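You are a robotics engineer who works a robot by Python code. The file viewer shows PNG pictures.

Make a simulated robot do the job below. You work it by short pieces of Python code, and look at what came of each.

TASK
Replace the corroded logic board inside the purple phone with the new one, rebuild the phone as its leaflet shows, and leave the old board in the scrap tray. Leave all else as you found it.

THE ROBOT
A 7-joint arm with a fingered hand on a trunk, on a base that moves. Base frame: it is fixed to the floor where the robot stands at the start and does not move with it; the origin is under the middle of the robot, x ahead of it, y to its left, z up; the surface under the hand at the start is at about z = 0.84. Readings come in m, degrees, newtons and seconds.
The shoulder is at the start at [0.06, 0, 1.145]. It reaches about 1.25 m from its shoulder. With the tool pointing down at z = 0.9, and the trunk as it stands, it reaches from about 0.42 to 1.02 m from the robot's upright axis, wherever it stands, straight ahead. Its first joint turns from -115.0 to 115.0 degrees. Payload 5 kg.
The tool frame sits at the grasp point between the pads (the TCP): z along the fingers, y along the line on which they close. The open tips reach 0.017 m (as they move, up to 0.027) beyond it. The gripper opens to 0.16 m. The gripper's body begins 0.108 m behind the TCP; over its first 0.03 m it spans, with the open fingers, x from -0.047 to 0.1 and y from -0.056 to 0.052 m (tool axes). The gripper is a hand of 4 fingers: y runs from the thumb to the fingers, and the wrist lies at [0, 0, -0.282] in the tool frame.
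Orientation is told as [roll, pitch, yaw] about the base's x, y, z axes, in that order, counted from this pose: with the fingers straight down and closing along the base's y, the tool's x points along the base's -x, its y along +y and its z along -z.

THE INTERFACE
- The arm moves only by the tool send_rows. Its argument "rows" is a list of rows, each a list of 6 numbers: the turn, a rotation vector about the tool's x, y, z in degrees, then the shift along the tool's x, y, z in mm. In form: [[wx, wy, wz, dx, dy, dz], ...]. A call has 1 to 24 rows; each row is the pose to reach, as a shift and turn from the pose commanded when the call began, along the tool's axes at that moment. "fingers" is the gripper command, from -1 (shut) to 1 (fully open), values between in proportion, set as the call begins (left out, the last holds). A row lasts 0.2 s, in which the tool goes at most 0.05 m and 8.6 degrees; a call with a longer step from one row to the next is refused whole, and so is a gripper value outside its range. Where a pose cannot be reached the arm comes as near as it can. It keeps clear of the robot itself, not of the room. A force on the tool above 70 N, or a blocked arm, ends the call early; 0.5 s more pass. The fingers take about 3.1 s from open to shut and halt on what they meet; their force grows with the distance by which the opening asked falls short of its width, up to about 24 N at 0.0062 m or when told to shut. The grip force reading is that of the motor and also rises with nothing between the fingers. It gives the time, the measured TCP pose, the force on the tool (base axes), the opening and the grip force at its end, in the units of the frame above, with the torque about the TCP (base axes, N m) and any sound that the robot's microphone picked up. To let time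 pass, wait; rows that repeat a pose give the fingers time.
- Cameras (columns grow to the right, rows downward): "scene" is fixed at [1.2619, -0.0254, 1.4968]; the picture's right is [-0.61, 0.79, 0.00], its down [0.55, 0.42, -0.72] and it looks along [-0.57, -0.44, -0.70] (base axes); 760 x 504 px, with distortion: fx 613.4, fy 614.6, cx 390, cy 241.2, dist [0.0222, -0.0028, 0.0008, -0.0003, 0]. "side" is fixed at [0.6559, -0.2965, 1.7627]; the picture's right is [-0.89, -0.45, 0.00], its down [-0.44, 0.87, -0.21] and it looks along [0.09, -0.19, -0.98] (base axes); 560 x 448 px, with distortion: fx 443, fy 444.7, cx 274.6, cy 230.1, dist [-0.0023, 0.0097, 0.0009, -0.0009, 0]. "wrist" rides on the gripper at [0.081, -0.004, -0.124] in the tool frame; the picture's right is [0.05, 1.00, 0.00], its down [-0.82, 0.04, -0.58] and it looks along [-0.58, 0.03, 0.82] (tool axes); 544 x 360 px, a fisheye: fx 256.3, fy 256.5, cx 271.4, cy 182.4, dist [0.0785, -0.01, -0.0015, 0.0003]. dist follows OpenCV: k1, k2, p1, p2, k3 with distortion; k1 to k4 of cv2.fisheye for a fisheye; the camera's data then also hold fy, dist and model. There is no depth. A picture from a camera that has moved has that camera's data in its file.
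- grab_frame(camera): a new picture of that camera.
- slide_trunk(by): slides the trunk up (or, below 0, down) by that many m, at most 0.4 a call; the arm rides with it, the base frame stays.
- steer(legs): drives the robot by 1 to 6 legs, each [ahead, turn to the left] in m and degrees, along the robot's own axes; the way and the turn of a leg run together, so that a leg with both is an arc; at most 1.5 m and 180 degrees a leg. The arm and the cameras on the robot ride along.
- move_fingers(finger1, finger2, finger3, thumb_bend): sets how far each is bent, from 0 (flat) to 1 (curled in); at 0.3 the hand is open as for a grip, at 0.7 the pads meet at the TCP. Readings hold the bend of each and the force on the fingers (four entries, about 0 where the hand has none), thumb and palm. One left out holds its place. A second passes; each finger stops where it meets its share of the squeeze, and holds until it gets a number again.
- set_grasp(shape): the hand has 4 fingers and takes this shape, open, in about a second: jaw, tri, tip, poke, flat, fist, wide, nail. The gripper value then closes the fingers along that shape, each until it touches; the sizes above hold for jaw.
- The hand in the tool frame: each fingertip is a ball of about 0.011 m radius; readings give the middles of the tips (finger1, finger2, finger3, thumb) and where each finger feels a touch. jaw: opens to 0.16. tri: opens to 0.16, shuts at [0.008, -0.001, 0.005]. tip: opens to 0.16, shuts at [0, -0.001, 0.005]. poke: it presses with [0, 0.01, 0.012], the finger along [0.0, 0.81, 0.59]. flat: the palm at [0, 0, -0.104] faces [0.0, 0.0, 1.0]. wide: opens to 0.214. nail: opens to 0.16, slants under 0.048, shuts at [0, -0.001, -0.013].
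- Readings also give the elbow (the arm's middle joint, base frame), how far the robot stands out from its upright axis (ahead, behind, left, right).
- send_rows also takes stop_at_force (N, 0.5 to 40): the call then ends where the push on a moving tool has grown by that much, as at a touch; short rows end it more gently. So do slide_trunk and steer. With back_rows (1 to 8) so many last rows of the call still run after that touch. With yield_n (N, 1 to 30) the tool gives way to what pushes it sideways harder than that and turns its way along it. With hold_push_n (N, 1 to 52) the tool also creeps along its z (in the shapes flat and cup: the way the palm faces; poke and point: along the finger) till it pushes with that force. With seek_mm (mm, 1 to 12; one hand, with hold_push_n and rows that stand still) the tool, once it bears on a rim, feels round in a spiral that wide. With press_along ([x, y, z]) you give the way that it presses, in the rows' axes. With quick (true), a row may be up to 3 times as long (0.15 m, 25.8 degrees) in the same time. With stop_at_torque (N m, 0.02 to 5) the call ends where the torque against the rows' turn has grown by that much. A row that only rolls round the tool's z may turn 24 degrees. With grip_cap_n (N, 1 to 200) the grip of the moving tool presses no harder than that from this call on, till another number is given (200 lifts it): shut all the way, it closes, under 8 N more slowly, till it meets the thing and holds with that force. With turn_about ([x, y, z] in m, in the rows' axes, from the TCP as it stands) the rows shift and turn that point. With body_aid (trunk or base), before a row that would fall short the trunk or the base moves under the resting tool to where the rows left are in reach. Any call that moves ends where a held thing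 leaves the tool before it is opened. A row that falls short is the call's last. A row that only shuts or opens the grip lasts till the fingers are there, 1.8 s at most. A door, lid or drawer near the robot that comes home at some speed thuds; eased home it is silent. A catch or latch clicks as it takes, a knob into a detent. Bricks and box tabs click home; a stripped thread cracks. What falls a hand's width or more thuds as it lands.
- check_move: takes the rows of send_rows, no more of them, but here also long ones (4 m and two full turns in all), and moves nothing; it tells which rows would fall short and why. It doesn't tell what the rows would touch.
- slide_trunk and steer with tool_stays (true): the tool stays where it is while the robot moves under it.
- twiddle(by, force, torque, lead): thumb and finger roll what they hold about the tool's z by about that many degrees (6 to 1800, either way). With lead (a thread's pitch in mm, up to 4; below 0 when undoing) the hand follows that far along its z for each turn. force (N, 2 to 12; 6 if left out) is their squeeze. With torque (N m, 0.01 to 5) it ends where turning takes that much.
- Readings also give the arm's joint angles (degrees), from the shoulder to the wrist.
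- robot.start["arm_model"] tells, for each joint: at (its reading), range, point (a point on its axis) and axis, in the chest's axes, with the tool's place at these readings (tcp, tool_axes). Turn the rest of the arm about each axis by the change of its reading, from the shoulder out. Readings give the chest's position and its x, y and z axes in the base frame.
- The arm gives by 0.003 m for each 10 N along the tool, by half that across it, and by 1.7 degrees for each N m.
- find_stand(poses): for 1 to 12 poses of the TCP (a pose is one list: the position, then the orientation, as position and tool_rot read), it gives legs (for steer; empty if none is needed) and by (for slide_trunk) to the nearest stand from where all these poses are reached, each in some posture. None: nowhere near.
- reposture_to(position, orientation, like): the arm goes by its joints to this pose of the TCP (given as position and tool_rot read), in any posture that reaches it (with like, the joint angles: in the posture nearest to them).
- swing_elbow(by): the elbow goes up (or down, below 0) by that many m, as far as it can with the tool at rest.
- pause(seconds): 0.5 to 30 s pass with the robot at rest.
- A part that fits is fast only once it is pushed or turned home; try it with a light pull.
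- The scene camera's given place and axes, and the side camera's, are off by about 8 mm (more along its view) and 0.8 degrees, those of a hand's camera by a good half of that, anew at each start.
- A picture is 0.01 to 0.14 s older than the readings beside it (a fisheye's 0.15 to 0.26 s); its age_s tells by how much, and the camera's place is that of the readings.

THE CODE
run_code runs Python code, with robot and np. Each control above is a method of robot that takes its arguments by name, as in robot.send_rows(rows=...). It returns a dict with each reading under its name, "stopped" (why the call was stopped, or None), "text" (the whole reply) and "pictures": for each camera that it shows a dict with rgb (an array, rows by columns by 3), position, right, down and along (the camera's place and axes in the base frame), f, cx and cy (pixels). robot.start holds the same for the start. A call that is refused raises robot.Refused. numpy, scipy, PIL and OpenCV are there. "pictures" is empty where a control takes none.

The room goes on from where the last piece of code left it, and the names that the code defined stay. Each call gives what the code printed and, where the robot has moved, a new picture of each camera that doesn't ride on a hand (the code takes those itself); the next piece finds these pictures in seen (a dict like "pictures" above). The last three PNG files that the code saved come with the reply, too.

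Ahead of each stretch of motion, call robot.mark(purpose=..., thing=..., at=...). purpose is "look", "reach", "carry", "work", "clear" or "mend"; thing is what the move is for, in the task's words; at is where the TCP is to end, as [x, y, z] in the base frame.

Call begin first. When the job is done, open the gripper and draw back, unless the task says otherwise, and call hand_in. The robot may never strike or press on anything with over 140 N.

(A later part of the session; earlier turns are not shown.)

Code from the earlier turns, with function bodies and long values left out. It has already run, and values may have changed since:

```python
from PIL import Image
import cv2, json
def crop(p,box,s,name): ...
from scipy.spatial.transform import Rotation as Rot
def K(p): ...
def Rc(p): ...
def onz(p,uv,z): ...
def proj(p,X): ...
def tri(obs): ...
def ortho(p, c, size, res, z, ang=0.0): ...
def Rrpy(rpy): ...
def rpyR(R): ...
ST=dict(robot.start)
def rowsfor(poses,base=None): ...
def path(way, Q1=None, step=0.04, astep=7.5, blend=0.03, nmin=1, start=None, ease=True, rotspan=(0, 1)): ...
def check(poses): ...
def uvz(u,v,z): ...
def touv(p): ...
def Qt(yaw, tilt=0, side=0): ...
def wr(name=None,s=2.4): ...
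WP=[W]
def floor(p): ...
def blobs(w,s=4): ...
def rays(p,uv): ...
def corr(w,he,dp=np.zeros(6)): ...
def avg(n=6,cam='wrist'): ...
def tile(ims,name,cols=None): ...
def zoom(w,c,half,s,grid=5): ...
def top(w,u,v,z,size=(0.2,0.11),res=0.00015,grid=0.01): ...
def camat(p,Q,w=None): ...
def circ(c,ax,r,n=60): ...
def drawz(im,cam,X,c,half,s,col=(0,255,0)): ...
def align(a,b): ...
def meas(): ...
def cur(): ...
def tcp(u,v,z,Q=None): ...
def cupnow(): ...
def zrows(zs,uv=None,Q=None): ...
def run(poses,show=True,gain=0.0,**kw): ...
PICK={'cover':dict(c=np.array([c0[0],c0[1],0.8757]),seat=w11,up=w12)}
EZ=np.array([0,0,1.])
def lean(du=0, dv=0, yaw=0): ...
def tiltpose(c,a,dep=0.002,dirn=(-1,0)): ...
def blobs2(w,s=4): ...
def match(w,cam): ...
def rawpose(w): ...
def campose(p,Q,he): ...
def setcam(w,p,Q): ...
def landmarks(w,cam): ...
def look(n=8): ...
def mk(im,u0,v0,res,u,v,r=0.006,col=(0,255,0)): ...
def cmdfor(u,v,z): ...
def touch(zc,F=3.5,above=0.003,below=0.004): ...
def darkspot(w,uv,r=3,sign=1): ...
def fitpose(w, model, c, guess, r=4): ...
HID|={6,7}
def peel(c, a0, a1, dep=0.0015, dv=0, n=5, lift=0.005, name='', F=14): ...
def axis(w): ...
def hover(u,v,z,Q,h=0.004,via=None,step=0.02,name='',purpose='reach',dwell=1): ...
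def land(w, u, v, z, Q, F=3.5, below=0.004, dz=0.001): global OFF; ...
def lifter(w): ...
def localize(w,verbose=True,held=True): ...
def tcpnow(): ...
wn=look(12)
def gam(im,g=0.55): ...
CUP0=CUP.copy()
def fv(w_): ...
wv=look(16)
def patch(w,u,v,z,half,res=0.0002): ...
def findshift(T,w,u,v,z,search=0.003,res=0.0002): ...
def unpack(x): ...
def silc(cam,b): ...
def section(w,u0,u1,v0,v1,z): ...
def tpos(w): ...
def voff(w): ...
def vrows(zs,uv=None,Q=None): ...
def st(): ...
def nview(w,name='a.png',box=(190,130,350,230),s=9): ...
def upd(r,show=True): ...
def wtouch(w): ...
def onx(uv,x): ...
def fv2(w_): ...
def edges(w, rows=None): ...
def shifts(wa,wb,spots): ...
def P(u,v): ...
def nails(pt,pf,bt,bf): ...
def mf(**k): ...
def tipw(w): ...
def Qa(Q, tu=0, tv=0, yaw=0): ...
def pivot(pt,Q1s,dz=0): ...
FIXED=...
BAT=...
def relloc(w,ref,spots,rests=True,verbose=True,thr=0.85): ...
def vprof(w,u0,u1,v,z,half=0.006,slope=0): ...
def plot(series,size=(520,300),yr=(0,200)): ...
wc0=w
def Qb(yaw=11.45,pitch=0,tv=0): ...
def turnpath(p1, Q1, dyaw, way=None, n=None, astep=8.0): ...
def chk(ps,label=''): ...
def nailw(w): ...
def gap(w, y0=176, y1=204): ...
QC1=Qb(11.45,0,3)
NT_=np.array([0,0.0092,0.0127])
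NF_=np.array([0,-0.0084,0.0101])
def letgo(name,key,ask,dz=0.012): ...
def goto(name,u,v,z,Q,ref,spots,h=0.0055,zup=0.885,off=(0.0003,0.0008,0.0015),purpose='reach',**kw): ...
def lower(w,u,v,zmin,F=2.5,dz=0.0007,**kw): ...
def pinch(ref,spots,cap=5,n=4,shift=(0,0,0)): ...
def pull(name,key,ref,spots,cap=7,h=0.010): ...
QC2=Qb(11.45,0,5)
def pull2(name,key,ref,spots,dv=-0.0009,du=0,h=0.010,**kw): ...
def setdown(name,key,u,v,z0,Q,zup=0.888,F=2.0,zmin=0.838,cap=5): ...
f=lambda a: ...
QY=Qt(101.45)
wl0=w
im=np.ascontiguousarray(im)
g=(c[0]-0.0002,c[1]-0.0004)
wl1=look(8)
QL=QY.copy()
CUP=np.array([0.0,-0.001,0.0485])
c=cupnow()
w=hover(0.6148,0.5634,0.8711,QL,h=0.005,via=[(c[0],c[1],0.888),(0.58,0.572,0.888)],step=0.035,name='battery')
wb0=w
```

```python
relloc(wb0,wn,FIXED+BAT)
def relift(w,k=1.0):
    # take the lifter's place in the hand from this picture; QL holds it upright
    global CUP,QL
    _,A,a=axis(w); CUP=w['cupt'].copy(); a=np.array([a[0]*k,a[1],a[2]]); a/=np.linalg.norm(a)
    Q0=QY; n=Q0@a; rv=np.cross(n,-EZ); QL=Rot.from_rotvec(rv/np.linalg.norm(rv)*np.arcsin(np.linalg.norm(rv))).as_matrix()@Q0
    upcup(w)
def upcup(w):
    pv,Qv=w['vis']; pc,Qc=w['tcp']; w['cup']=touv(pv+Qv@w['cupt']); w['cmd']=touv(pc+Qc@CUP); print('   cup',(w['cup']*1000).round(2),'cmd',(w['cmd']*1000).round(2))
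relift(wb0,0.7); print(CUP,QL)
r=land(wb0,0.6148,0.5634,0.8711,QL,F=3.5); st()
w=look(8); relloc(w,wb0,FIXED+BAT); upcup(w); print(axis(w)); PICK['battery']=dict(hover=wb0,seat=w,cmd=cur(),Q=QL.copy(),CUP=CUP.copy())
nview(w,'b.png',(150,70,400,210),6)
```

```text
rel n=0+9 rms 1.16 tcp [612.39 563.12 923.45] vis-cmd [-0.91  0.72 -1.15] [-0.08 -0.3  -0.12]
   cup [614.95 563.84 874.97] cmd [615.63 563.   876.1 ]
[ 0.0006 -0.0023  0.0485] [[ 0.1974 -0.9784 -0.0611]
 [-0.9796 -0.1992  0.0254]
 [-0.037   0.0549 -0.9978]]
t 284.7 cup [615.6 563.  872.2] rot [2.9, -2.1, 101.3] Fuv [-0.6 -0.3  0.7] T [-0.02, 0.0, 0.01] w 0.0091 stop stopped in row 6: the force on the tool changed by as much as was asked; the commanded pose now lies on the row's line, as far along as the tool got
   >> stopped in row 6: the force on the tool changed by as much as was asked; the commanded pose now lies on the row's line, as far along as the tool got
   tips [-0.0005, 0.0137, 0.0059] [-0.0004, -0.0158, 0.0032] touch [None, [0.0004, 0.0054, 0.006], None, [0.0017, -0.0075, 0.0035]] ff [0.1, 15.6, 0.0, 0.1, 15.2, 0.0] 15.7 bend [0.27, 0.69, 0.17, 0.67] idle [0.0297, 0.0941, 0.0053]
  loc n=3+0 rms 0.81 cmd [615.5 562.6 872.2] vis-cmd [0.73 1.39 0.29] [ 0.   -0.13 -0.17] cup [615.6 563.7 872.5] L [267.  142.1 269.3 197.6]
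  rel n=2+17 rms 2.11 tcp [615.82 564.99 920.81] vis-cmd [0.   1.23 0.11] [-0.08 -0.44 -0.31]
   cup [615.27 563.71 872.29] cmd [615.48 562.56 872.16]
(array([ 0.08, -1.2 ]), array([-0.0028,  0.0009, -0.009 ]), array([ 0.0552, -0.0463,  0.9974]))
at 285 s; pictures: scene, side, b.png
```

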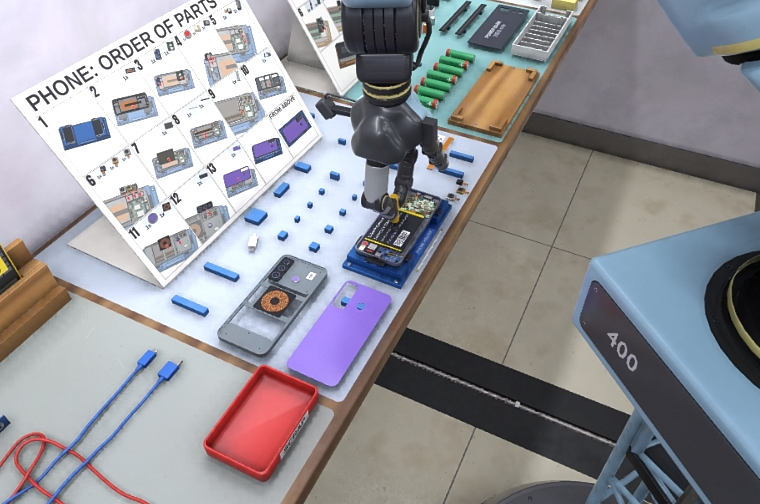

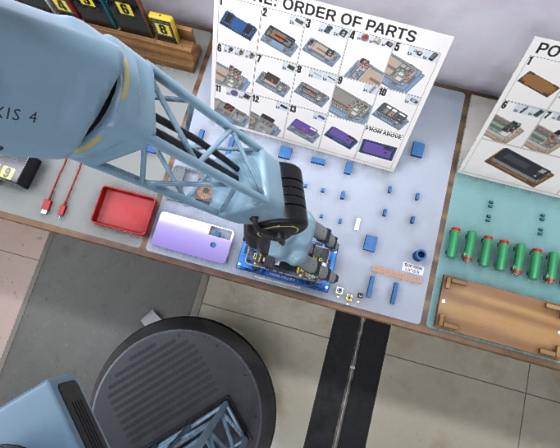

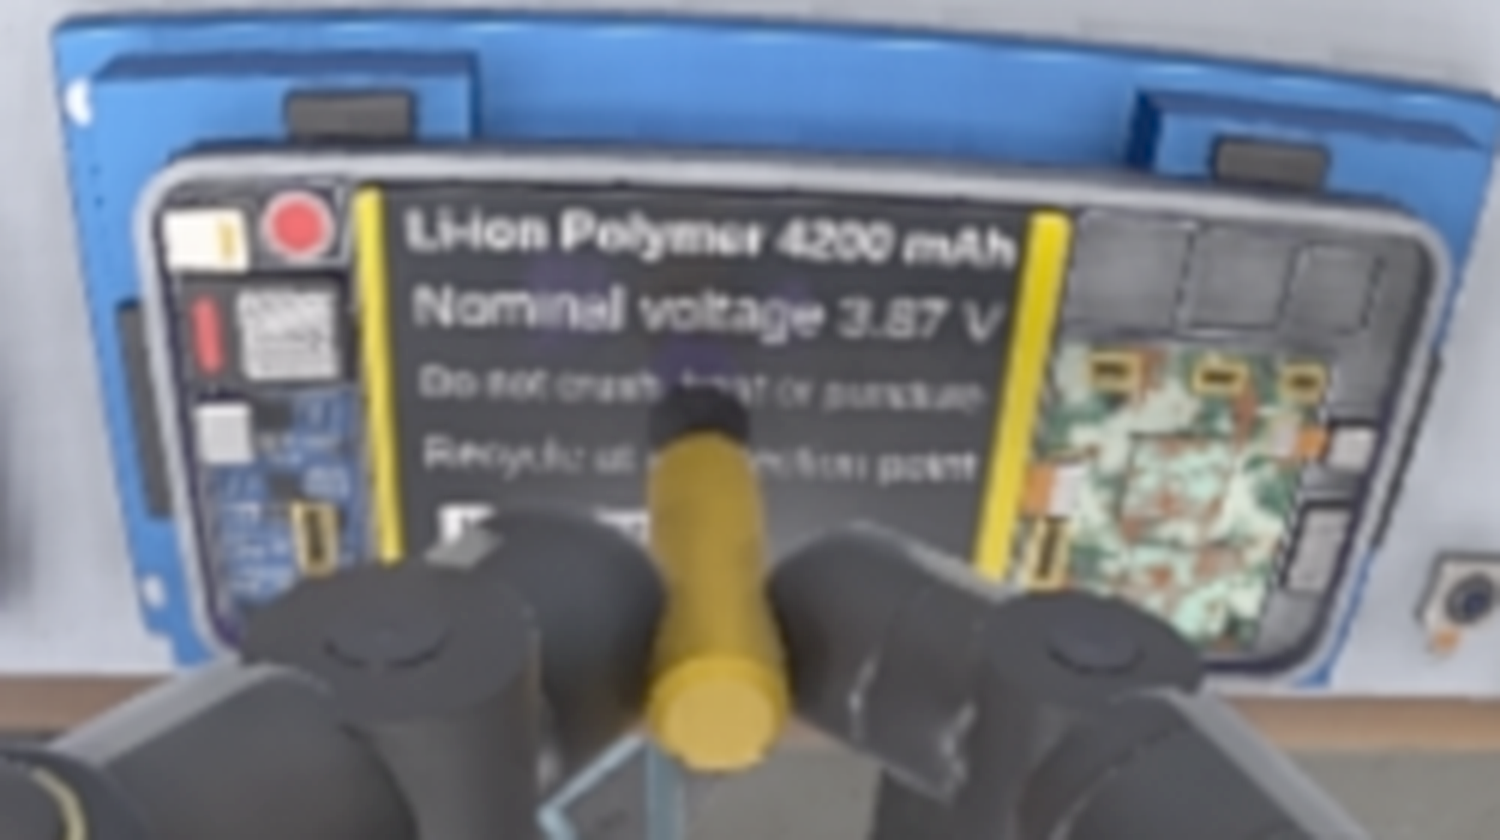

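```python
c=cupnow()
robot.mark(purpose='work',thing='battery',at=list(tcp(c[0],c[1],c[2]+0.012)))
r=run(zrows([c[2]-0.0007,c[2]-0.0012,c[2]-0.0012]))
if r['force'][2]>2.0:
    w=look(8); relloc(w,wb0,FIXED+BAT); upcup(w); PICK['battery'].update(pressed=w,pressedcmd=cur())
    r=run(zrows(c[2]+np.array([0.0,0.001,0.002,0.003,0.004,0.005,0.0065,0.009,0.012,0.012])),stop_at_force=16); st()
    w=look(8); relloc(w,wb0,FIXED); upcup(w); PICK['battery'].update(up=w); print(axis(w))
    nview(w,'b.png',(150,70,400,210),6)
```

```text
t 285.3 cup [615.7 563.  872. ] rot [2.9, -2.1, 101.3] Fuv [-0.8 -1.1  3.5] T [0.01, -0.01, 0.0] w 0.0091 stop None
   meas-cmd [ 0.1  0.6 -0. ]
  loc n=3+0 rms 0.85 cmd [615.5 562.6 871. ] vis-cmd [0.72 1.41 1.34] [-0.   -0.12 -0.17] cup [615.7 563.7 872.3] L [266.9 142.1 269.3 197.7]
  rel n=2+18 rms 2.50 tcp [615.77 565.02 920.7 ] vis-cmd [-0.05  1.26  1.2 ] [-0.09 -0.47 -0.29]
   cup [615.35 563.71 872.18] cmd [615.48 562.56 870.96]
t 287.5 cup [614.5 563.5 882.7] rot [3.0, -2.0, 101.3] Fuv [-0.9  0.1 -0.3] T [0.0, 0.03, -0.01] w 0.0088 stop None
   >> heard: pop
   meas-cmd [-1.2  0.8 -1.5]
   tips [-0.0005, 0.0137, 0.0059] [-0.0004, -0.0158, 0.0032] touch [None, [-0.0002, 0.0064, 0.0055], None, [0.0014, -0.0073, 0.0039]] ff [0.1, 14.4, 0.1, 0.1, 14.4, 0.1] 16.4 bend [0.27, 0.69, 0.16, 0.67] idle [0.0297, 0.0941, 0.0053]
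  loc n=2+0 rms 1.76 cmd [615.5 562.6 884.2] vis-cmd [3.57 3.11 0.45] [-0.02 -0.18 -0.35] cup [619.2 565.7 884.6] L [266.1 141.7 269.5 197.4]
  rel n=2+9 rms 2.41 tcp [615.93 565.81 930.7 ] vis-cmd [ 0.12  2.05 -2.  ] [-0.17 -0.67 -0.3 ]
   cup [616.25 564.9  882.14] cmd [615.48 562.56 884.16]
(array([-0.91, -1.5 ]), array([-0.0027,  0.001 , -0.009 ]), array([ 0.0579, -0.06  ,  0.9965]))
at 288 s; pictures: scene, side, b.png
```

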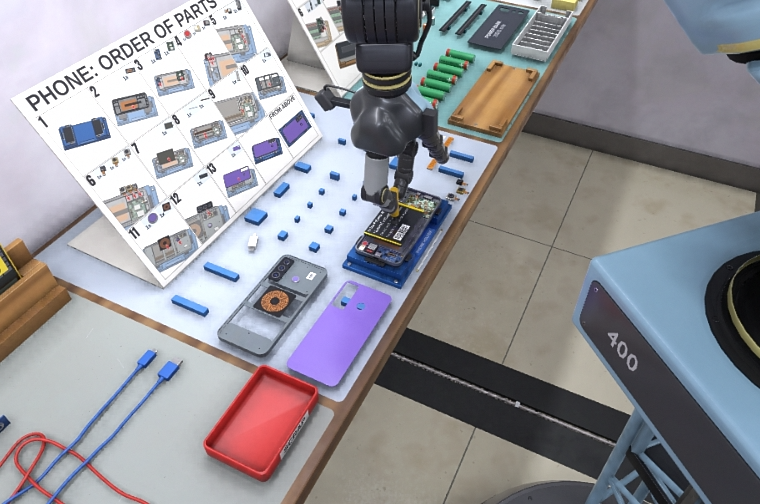

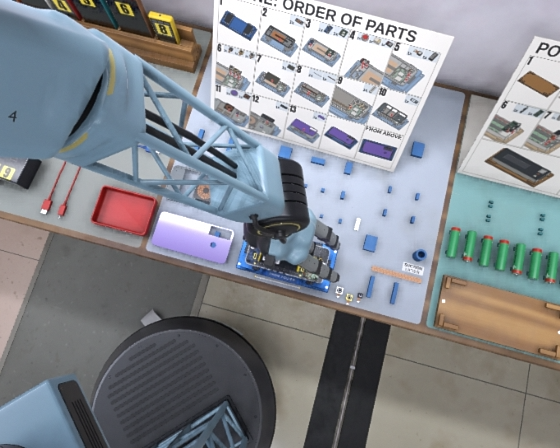

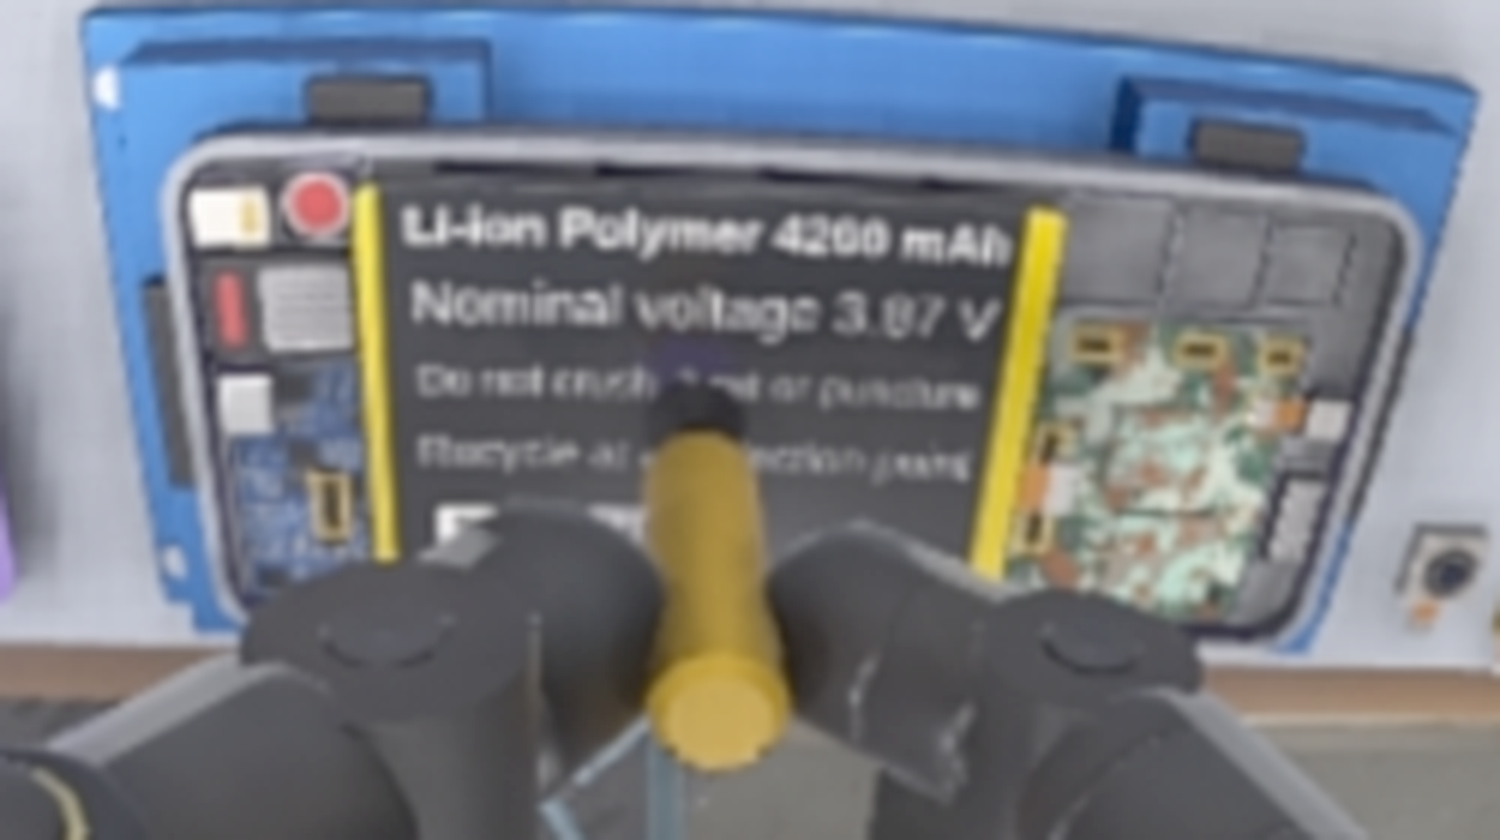

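```python
Sc=seen['scene']; Sd=seen['side']
bl_=touv(onz(Sc,(163,287),0.842)[0]); br_=touv(onz(Sc,(324,140),0.842)[0]); print(bl_,br_)
d=touv(rays(Sc,(13,97))[0]); o=touv(Sc['position']); t=(bl_[0]-o[0])/d[0]; print(o+t*d)
br2=touv(onz(Sd,(398,172),0.842)[0]); d=touv(rays(Sd,(452,37))[0]); o=touv(Sd['position']); t=(br2[0]-o[0])/d[0]; print(br2,o+t*d)
g=cmdfor(0.822,0.759,0.8545)
ps=path([tcp(0.64,0.58,0.892),tcp(g[0],g[1],0.880),tcp(g[0],g[1],0.859)],QL,step=0.035); chk(ps)
```

```text
[0.851  0.8211 0.842 ] [0.4388 0.8001 0.842 ]
[0.851  0.9571 1.1108]
[0.4099 0.8066 0.842 ] [0.4099 0.9914 1.0572]
 every row is in reach
at 288 s; pictures: scene, side
```

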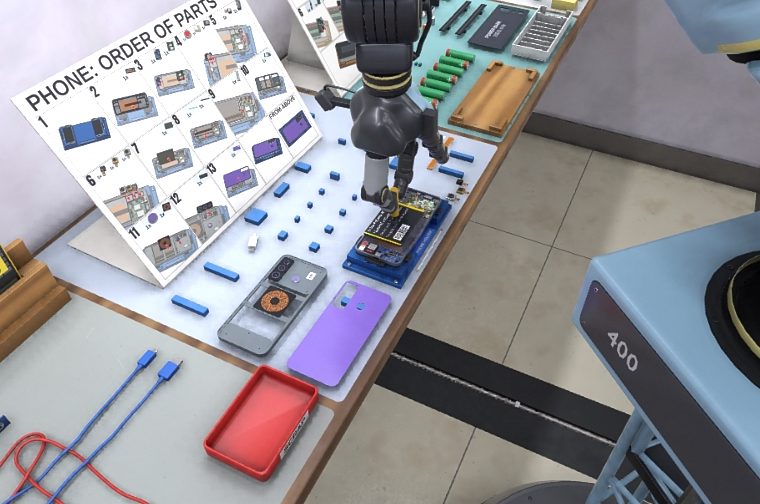

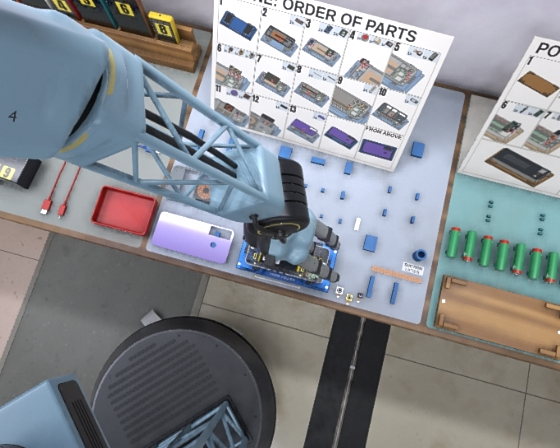

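```python
OFF=np.array([0.0003,0.0012,-0.001])
c=cupnow()
w=hover(0.822,0.760,0.855,QL,h=0.004,via=[(c[0]+0.01,c[1]+0.01,0.893),(0.80,0.745,0.880)],step=0.035,name='battery',purpose='carry')
HID|={0,1}
crop(w,(0,0,544,360),2.5,'a.png'); print(axis(w))
```

```text
t 290.7 cup [821.5 758.7 858.1] rot [3.0, -2.2, 101.3] Fuv [ 0.5  0.1 -1.1] T [0.0, 0.02, -0.02] w 0.0088 stop None
   meas-cmd [-0.3 -0.1 -1.9]
  loc n=7+0 rms 1.43 cmd [821.7 758.8 860. ] vis-cmd [-0.54  1.7   3.01] [ 0.11 -0.07 -0.19] cup [821.3 760.5 863. ] L [266.2 141.7 268.9 196.9]
(array([-0.  , -0.78]), array([-0.0024,  0.0006, -0.009 ]), array([ 0.0522, -0.0534,  0.9972]))
at 291 s; pictures: scene, side, a.png
```

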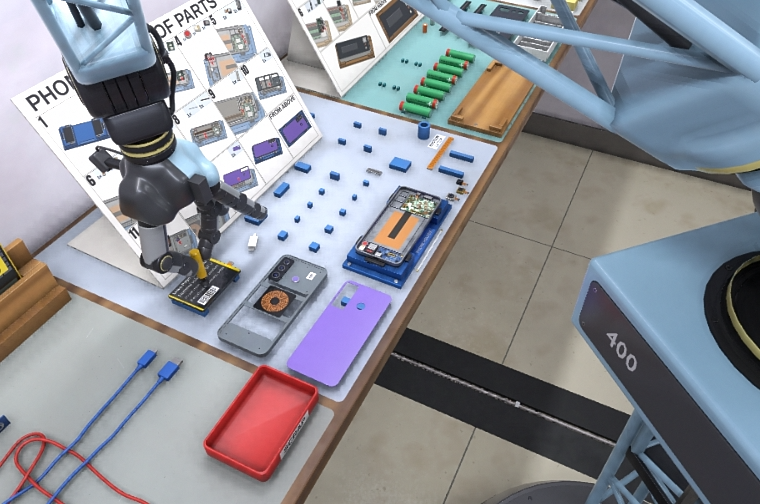

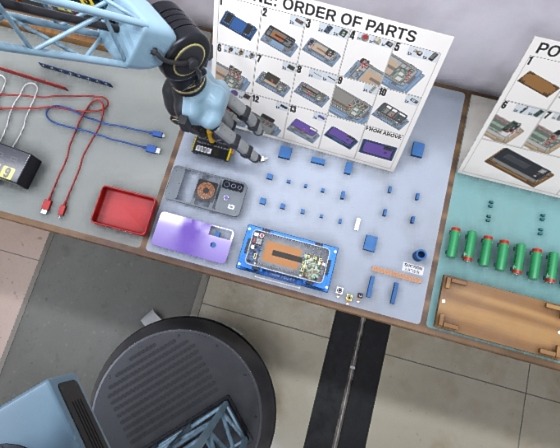

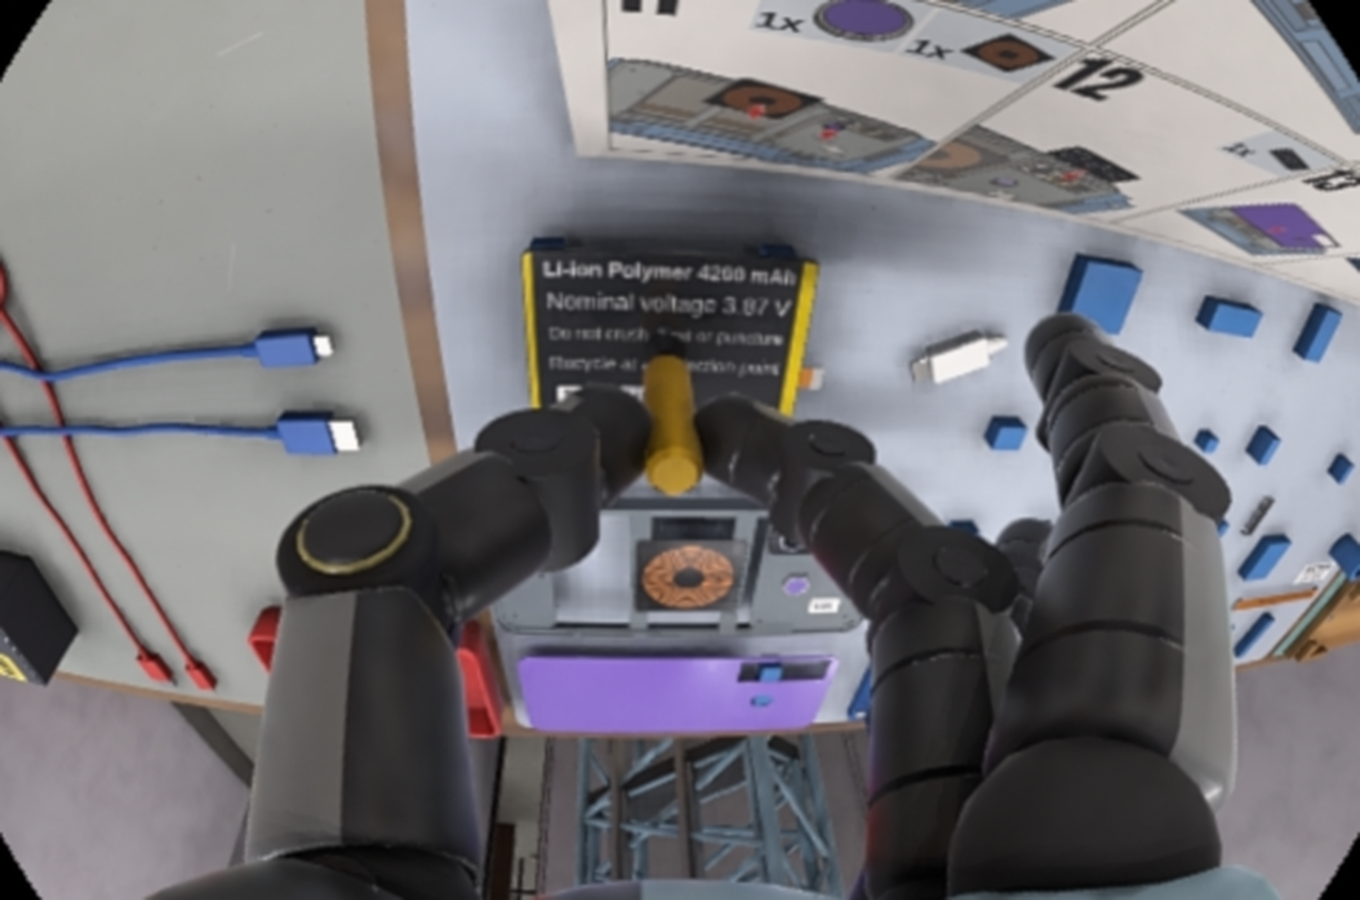

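```python
c=cupnow()
r=run(zrows(np.arange(c[2]-0.001,0.848,-0.001)),stop_at_force=3.0); st()
w=look(8); upcup(w); PICK['battery'].update(rest=w,restcmd=cur()); print(axis(w))
if r['stopped']:
    c=cupnow(); peel(c,0,15,dep=0.0015,name='battery')
    w=look(8); print(axis(w)); PICK['battery'].update(left=w)
    nview(w,'b.png',(150,70,400,210),6)
```

```text
t 292.7 cup [822.2 758.4 855.9] rot [3.0, -2.0, 101.4] Fuv [ 1.1 -0.2  0.5] T [-0.02, 0.01, -0.01] w 0.0093 stop stopped in row 7: the force on the tool changed by as much as was asked; the commanded pose now lies on the row's line, as far along as the tool got
   >> stopped in row 7: the force on the tool changed by as much as was asked; the commanded pose now lies on the row's line, as far along as the tool got
   tips [-0.0005, 0.0137, 0.0059] [-0.0004, -0.0158, 0.0032] touch [None, [-0.0007, 0.0069, 0.0058], None, [0.0018, -0.0054, 0.0044]] ff [0.0, 15.2, 0.1, 0.0, 15.0, 0.0] 16.0 bend [0.27, 0.69, 0.16, 0.67] idle [0.0297, 0.0941, 0.0053]
  loc n=4+0 rms 0.73 cmd [821.7 758.8 855.9] vis-cmd [-0.22  1.88  0.11] [ 0.03 -0.13 -0.19] cup [821.1 760.8 856. ] L [266.8 141.7 269.  197.2]
   cup [821.14 760.77 855.98] cmd [821.7  758.8  855.86]
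(array([ 0.3 , -1.09]), array([-0.0025,  0.0007, -0.009 ]), array([ 0.0561, -0.0474,  0.9973]))
t 294.2 cup [822.2 759.1 856.6] rot [18.0, -2.0, 100.9] Fuv [-0.7  0.1  3.3] T [-0.03, 0.09, 0.01] w 0.0096 stop None
   meas-cmd [ 0.4  0.3 -0.2]
t 294.9 cup [822.5 758.5 861.1] rot [18.0, -2.1, 100.8] Fuv [ 0.4 -0.2  0.4] T [-0.01, 0.05, 0.01] w 0.0096 stop None
   meas-cmd [ 0.6 -0.3 -1.3]
[0.0, 15.7, 0.0, 0.0, 15.7, 0.0] [None, [0.0001, 0.0062, 0.0047], None, [0.0, -0.0055, 0.0044]] [0.27, 0.69, 0.16, 0.67]
  loc n=9+0 rms 1.52 cmd [821.7 758.8 862.4] vis-cmd [-0.01  2.11 -1.01] [-0.05 -0.14 -0.27] cup [822.2 760.9 861.2] L [265.6 141.7 270.1 197.3]
(array([13.69, -1.09]), array([-0.0026,  0.0013, -0.009 ]), array([ 0.0558, -0.0731,  0.9958]))
at 295 s; pictures: scene, side, b.png
```

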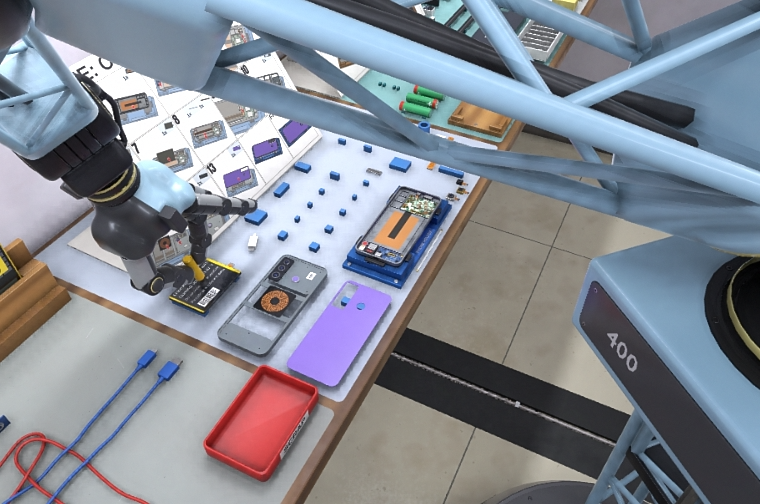

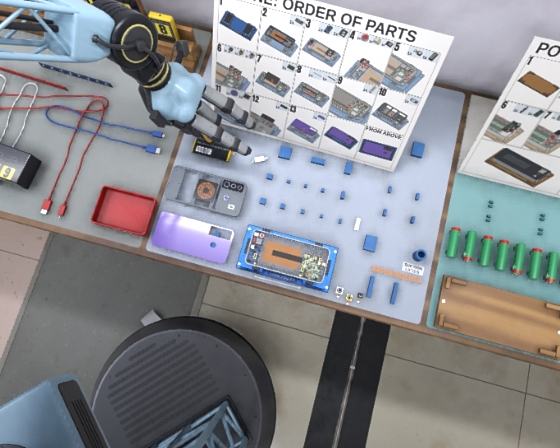

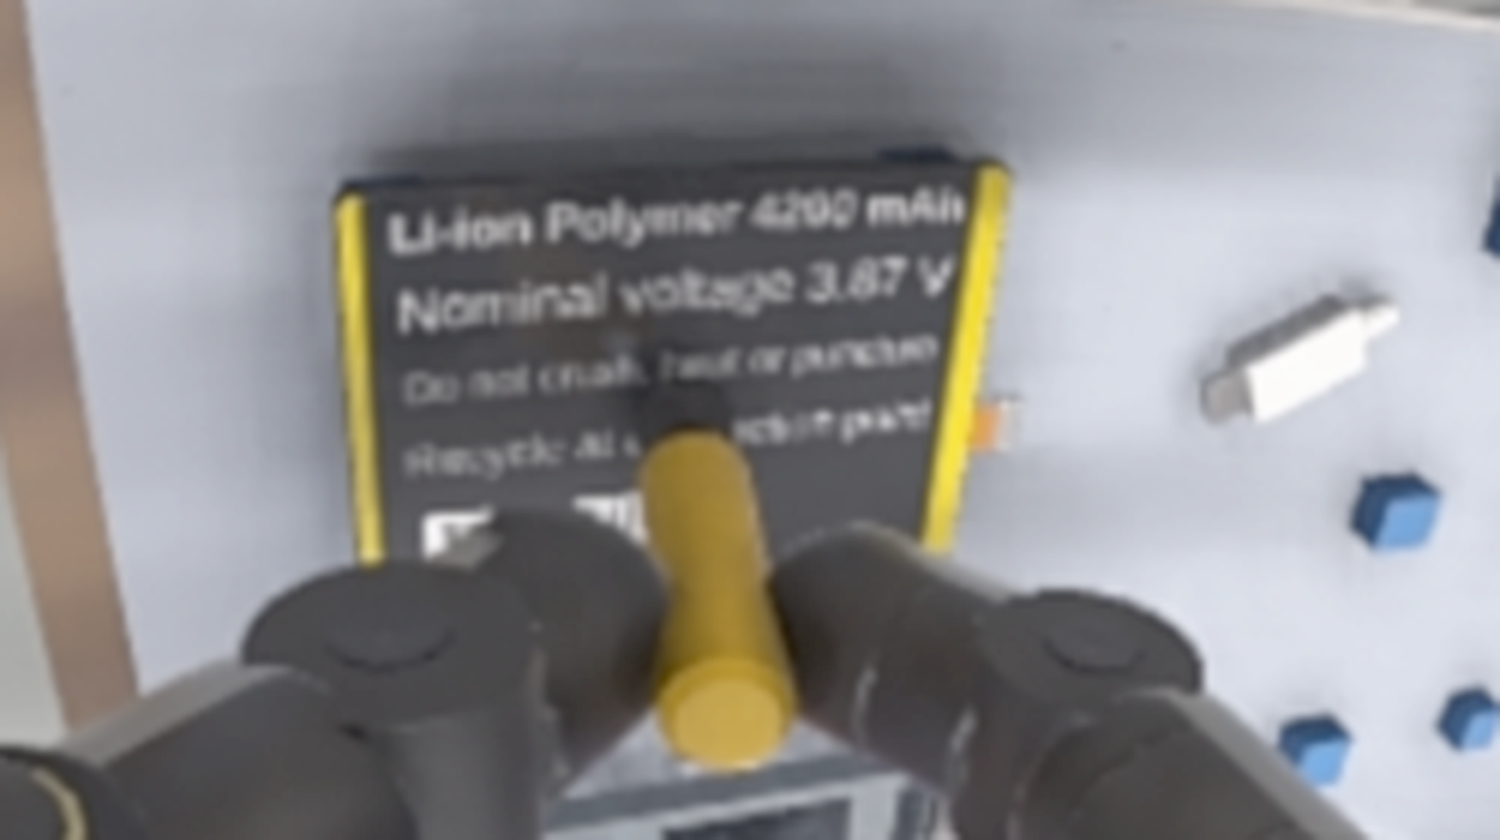

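```python
print(ST['elbow'],ST['joint angles'])
ims=[]
for w,z in [(wb0,0.869),(PICK['battery']['up'],0.869),(PICK['small']['up'],0.869),(PICK['small']['hover'],0.869),(wc0,0.869),(PICK['bracket']['up'] if 'up' in PICK['bracket'] else wv,0.869)]:
    ims.append(gam(top(w,0.540,0.560,z,size=(0.052,0.052),res=0.0001,grid=0.005),0.75))
Image.fromarray(np.vstack([np.hstack(ims[:3]),np.hstack(ims[3:])])).save('a.png')
for k,v in PICK.items(): print(k,list(v.keys()))
print(len(WP))
```

```text
[1.1951, -0.2483, 1.4812] [6.5, 60.6, -46.9, 103.5, 37.4, 38.1, 68.0]
cover ['c', 'seat', 'up', 'rest', 'restpic']
frame ['c', 'seat', 'up', 'hang', 'lean', 'rest', 'restpic', 'left']
bracket ['seat', 'cmd', 'touch', 'tips', 'up', 'rest', 'restcmd', 'left']
flex ['seat', 'cmd', 'touch', 'tips', 'up', 'rest', 'restcmd', 'resttips', 'left']
antenna ['seat', 'cmd', 'touch', 'tips', 'hover']
big ['seat', 'cmd', 'touch', 'tips', 'hover', 'up', 'rest', 'restcmd', 'resttips', 'left']
mid ['hover', 'seat', 'cmd', 'touch', 'tips', 'up', 'rest', 'restcmd', 'resttips', 'left']
small ['hover', 'seat', 'cmd', 'touch', 'tips', 'up', 'rest', 'restcmd', 'resttips', 'left']
battery ['hover', 'seat', 'cmd', 'Q', 'CUP', 'pressed', 'pressedcmd', 'up', 'rest', 'restcmd', 'left']
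123
at 295 s; pictures: a.png
```

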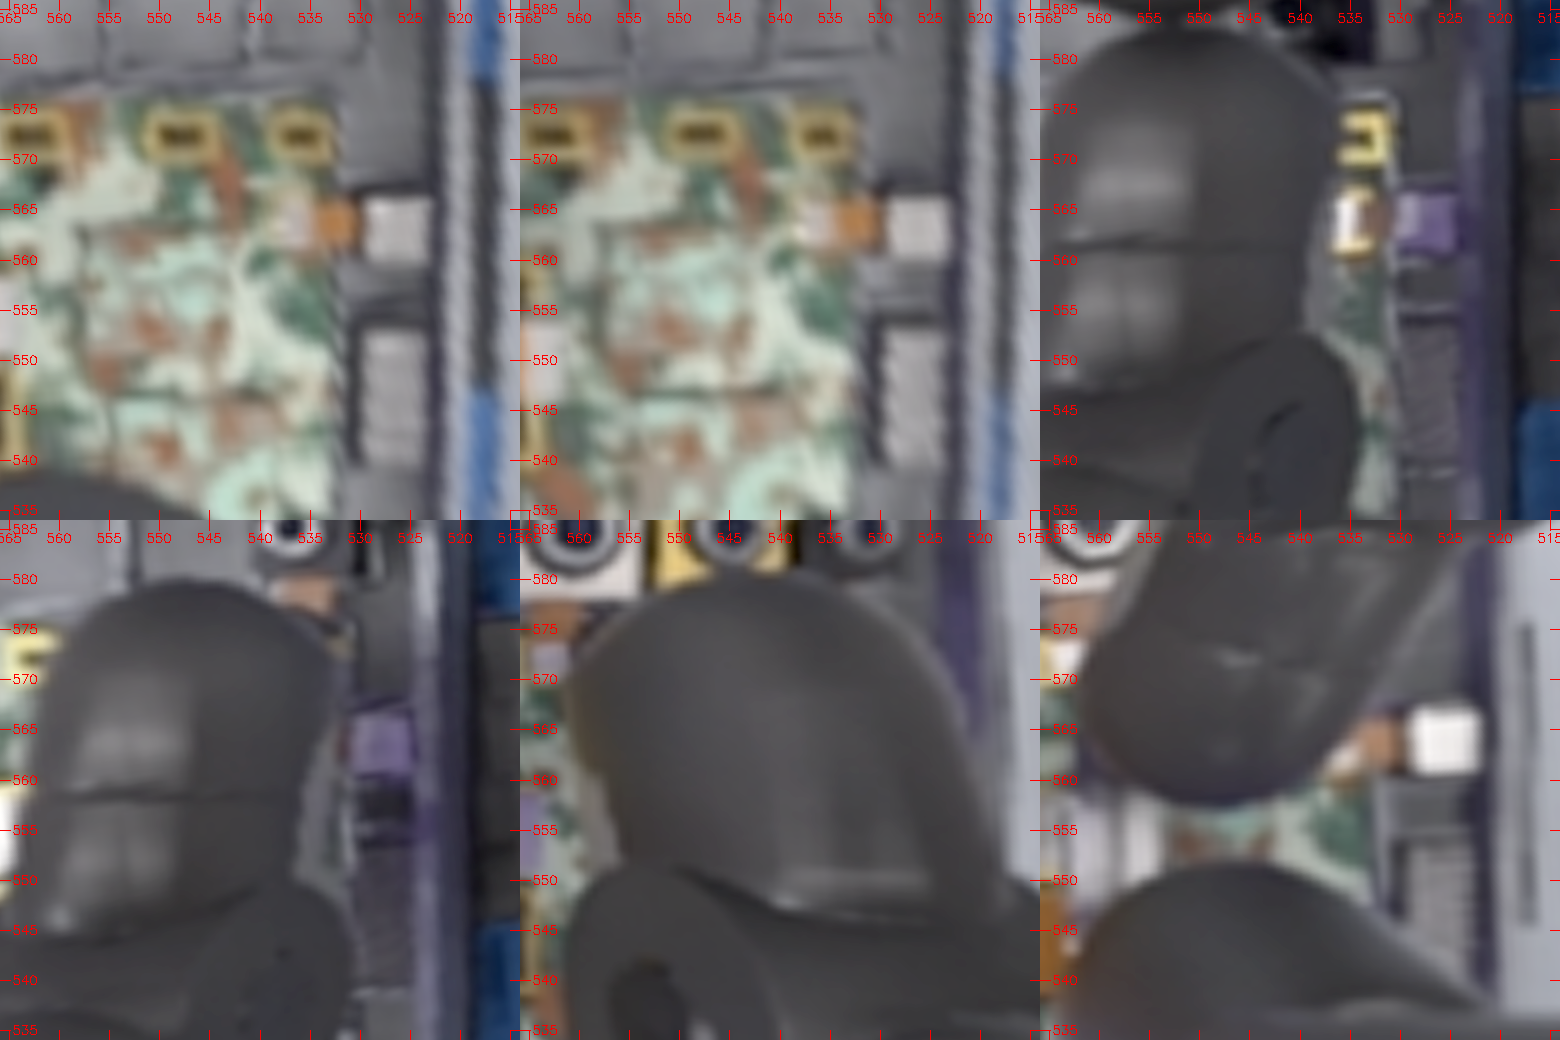

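```python
c=np.array([0.8217,0.7588,0.8559])
robot.mark(purpose='carry',thing='suction lifter',at=list(tcp(*c)))
ps=path([tcp(c[0],c[1],c[2]+0.004)],QL,step=0.02,astep=6)
run(ps)
r=run(zrows([c[2]+0.002,c[2]+0.0005,c[2]-0.0005,c[2]-0.0013,c[2]-0.0013],c[:2])); st()
w=look(8); print(axis(w)); LIFT2=dict(pic=w,cmd=cur())
nview(w,'b.png',(150,70,400,210),6)
```

```text
t 296.3 cup [823.4 758.4 859.8] rot [3.1, -2.0, 101.5] Fuv [ 0.5 -0.4 -1.1] T [0.0, -0.02, -0.05] w 0.0096 stop None
   meas-cmd [ 1.7 -0.5 -0.1]
t 297.4 cup [821.5 758.9 855.9] rot [3.1, -2.0, 101.4] Fuv [ 0.2 -1.   2.8] T [-0.02, 0.02, 0.01] w 0.0096 stop None
   meas-cmd [-0.3  0.1  0.4]
   tips [-0.0005, 0.0137, 0.0059] [-0.0004, -0.0158, 0.0032] touch [None, [0.0001, 0.0059, 0.0051], None, [-0.0007, -0.0051, 0.004]] ff [0.1, 16.0, 0.1, 0.0, 15.9, 0.1] 15.8 bend [0.27, 0.69, 0.16, 0.67] idle [0.0297, 0.0941, 0.0053]
  loc n=5+0 rms 2.11 cmd [821.7 758.8 854.6] vis-cmd [0.03 1.65 1.58] [-0.17  0.03 -0.03] cup [822.5 760.3 856.1] L [265.3 141.9 270.1 197.6]
(array([-1.2 , -1.24]), array([-0.0028,  0.0014, -0.009 ]), array([ 0.0559, -0.077 ,  0.9955]))
at 297 s; pictures: scene, side, b.png
```

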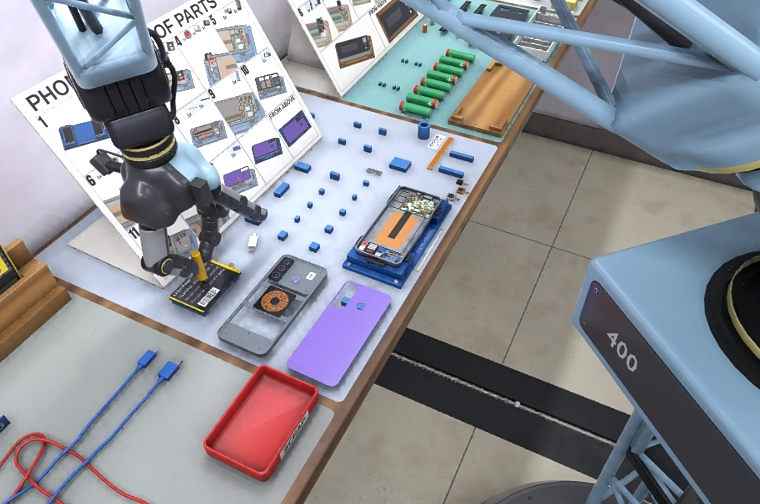

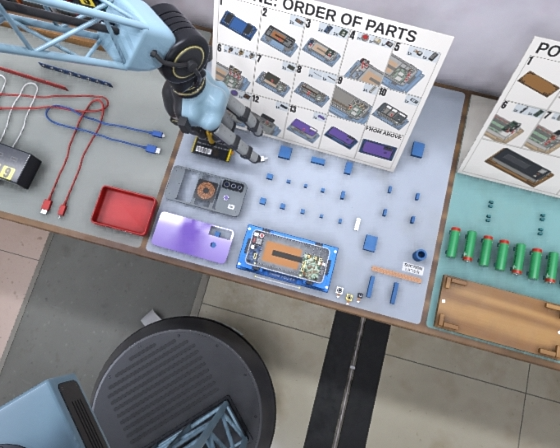

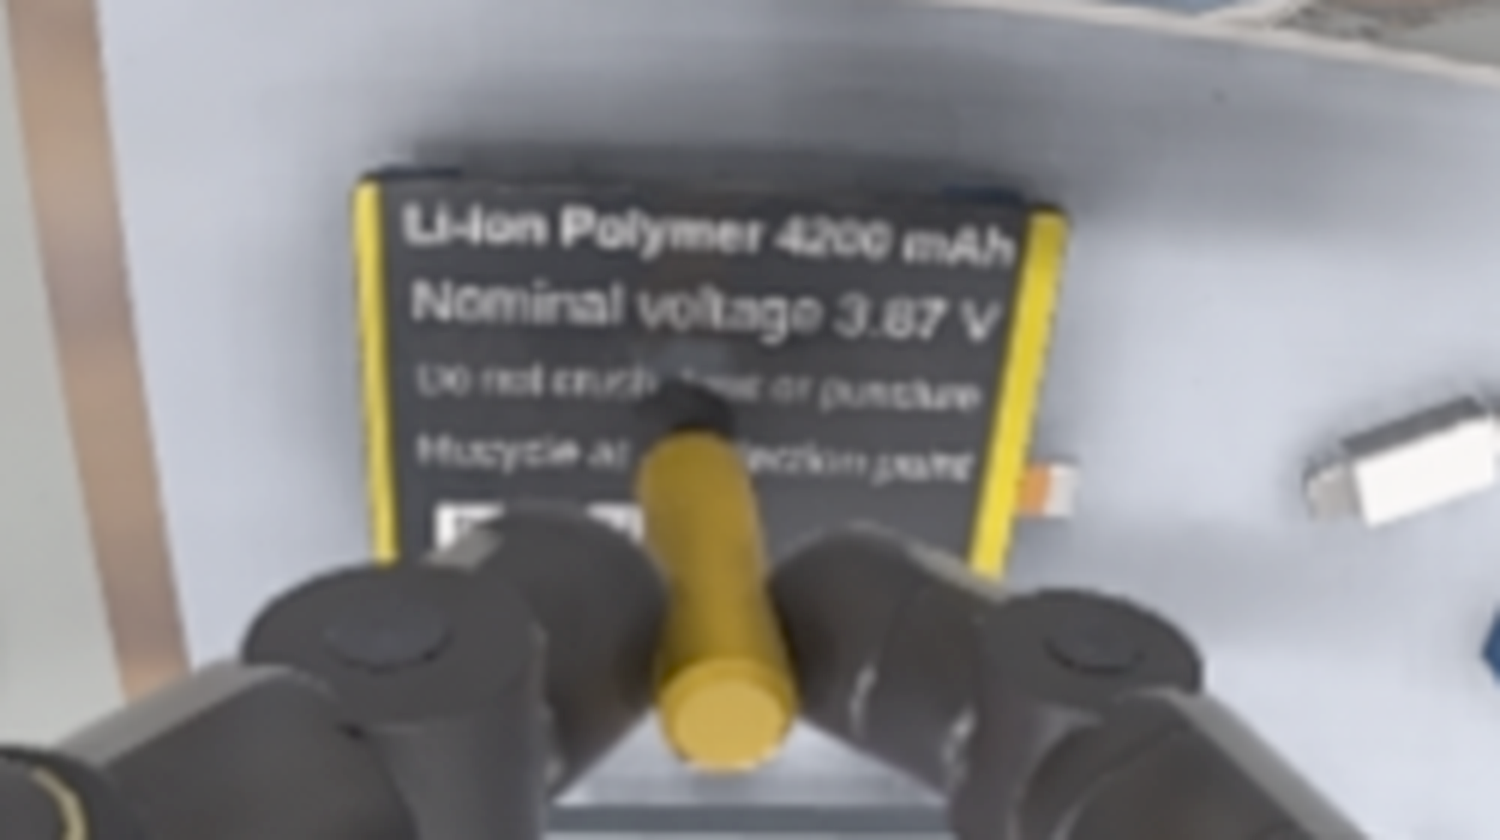

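```python
c=tcpnow()
robot.mark(purpose='clear',thing='suction lifter',at=list(uvz(c[0],c[1],c[2]+0.035)))
run(vrows(c[2]+np.array([0.001,0.001,0.001])),fingers=fv(0.03),grip_cap_n=200)
run(vrows(c[2]+np.array([0.006,0.018,0.032,0.038])))
HELD=False; CUPH=CUP.copy(); CUP=np.zeros(3)
w=look(8); LIFT2['left']=w; nview(w,'b.png',(150,70,400,210),6)
for k in ('big','mid','small'):
    w=PICK[k]['seat']; p,Q=w['vis']; print(k,(tpos(w)*1000).round(1),(touv(PICK[k]['cmd'][0])*1000).round(1),PICK[k]['tips'][1],PICK[k]['tips'][3],PICK[k]['touch'],[ (touv(p+Q@np.array(t))*1000).round(1) for t in PICK[k]['touch'] if t])
print(NT_,NF_,touv(QC1.T),touv(QC2.T))
nview(PICK['small']['seat'],'a.png',(210,140,330,220),12)
```

```text
t 298.5 cup [822.9 757.1 853.7] rot [3.1, -2.0, 101.4] Fuv [-0.1 -0.6 -0.5] T [-0.03, -0.01, -0.01] w 0.0254 stop None
   >> mean force: [0.15, -0.05, 0.91]
   meas-cmd [ 1.1 -1.8 -1.9]
t 299.8 cup [821.2 758.9 892.3] rot [3.1, -2.0, 101.5] Fuv [-0.2  1.1 -0.1] T [0.0, 0.0, -0.01] w 0.0307 stop None
   meas-cmd [-0.6  0.  -0.3]
  loc n=7+0 rms 2.04 cmd [822.  760.  941.1] vis-cmd [0.62 1.48 0.01] [-0.18  0.07 -0.03]
big [562.8 584.3 867.9] [562.1 583.5 867.9] [0.0003, 0.0133, -0.012] [0.0005, -0.0158, -0.0137] [None, [0.0007, 0.0057, -0.0018], None, [0.0004, -0.0096, -0.0022]] [array([562.1, 578.5, 869.4]), array([562.4, 593.8, 870.6])]
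mid [548.8 583.8 868. ] [548.4 583.4 867.2] [0.0001, 0.0117, -0.011] [0.0003, -0.0144, -0.0144] [None, [0.0025, 0.0044, -0.0007], None, [0.001, -0.0077, -0.002]] [array([546.3, 579.4, 868.4]), array([547.8, 591.3, 870.7])]
small [536.5 584.4 868.2] [536.6 582.4 867.8] [0.0001, 0.0089, -0.0121] [0.0003, -0.0135, -0.0142] [None, [0.0021, 0.0019, -0.0024], None, [0.0018, -0.0063, -0.0015]] [array([534.5, 582.3, 870.4]), array([534.8, 590.5, 870.2])]
[0.     0.0092 0.0127] [ 0.     -0.0084  0.0101] [[-1.     -0.     -0.    ]
 [ 0.     -0.9986 -0.0523]
 [ 0.      0.0523 -0.9986]] [[-1.      0.     -0.    ]
 [ 0.     -0.9962 -0.0872]
 [ 0.      0.0872 -0.9962]]
at 300 s; pictures: scene, side, b.png, a.png
```

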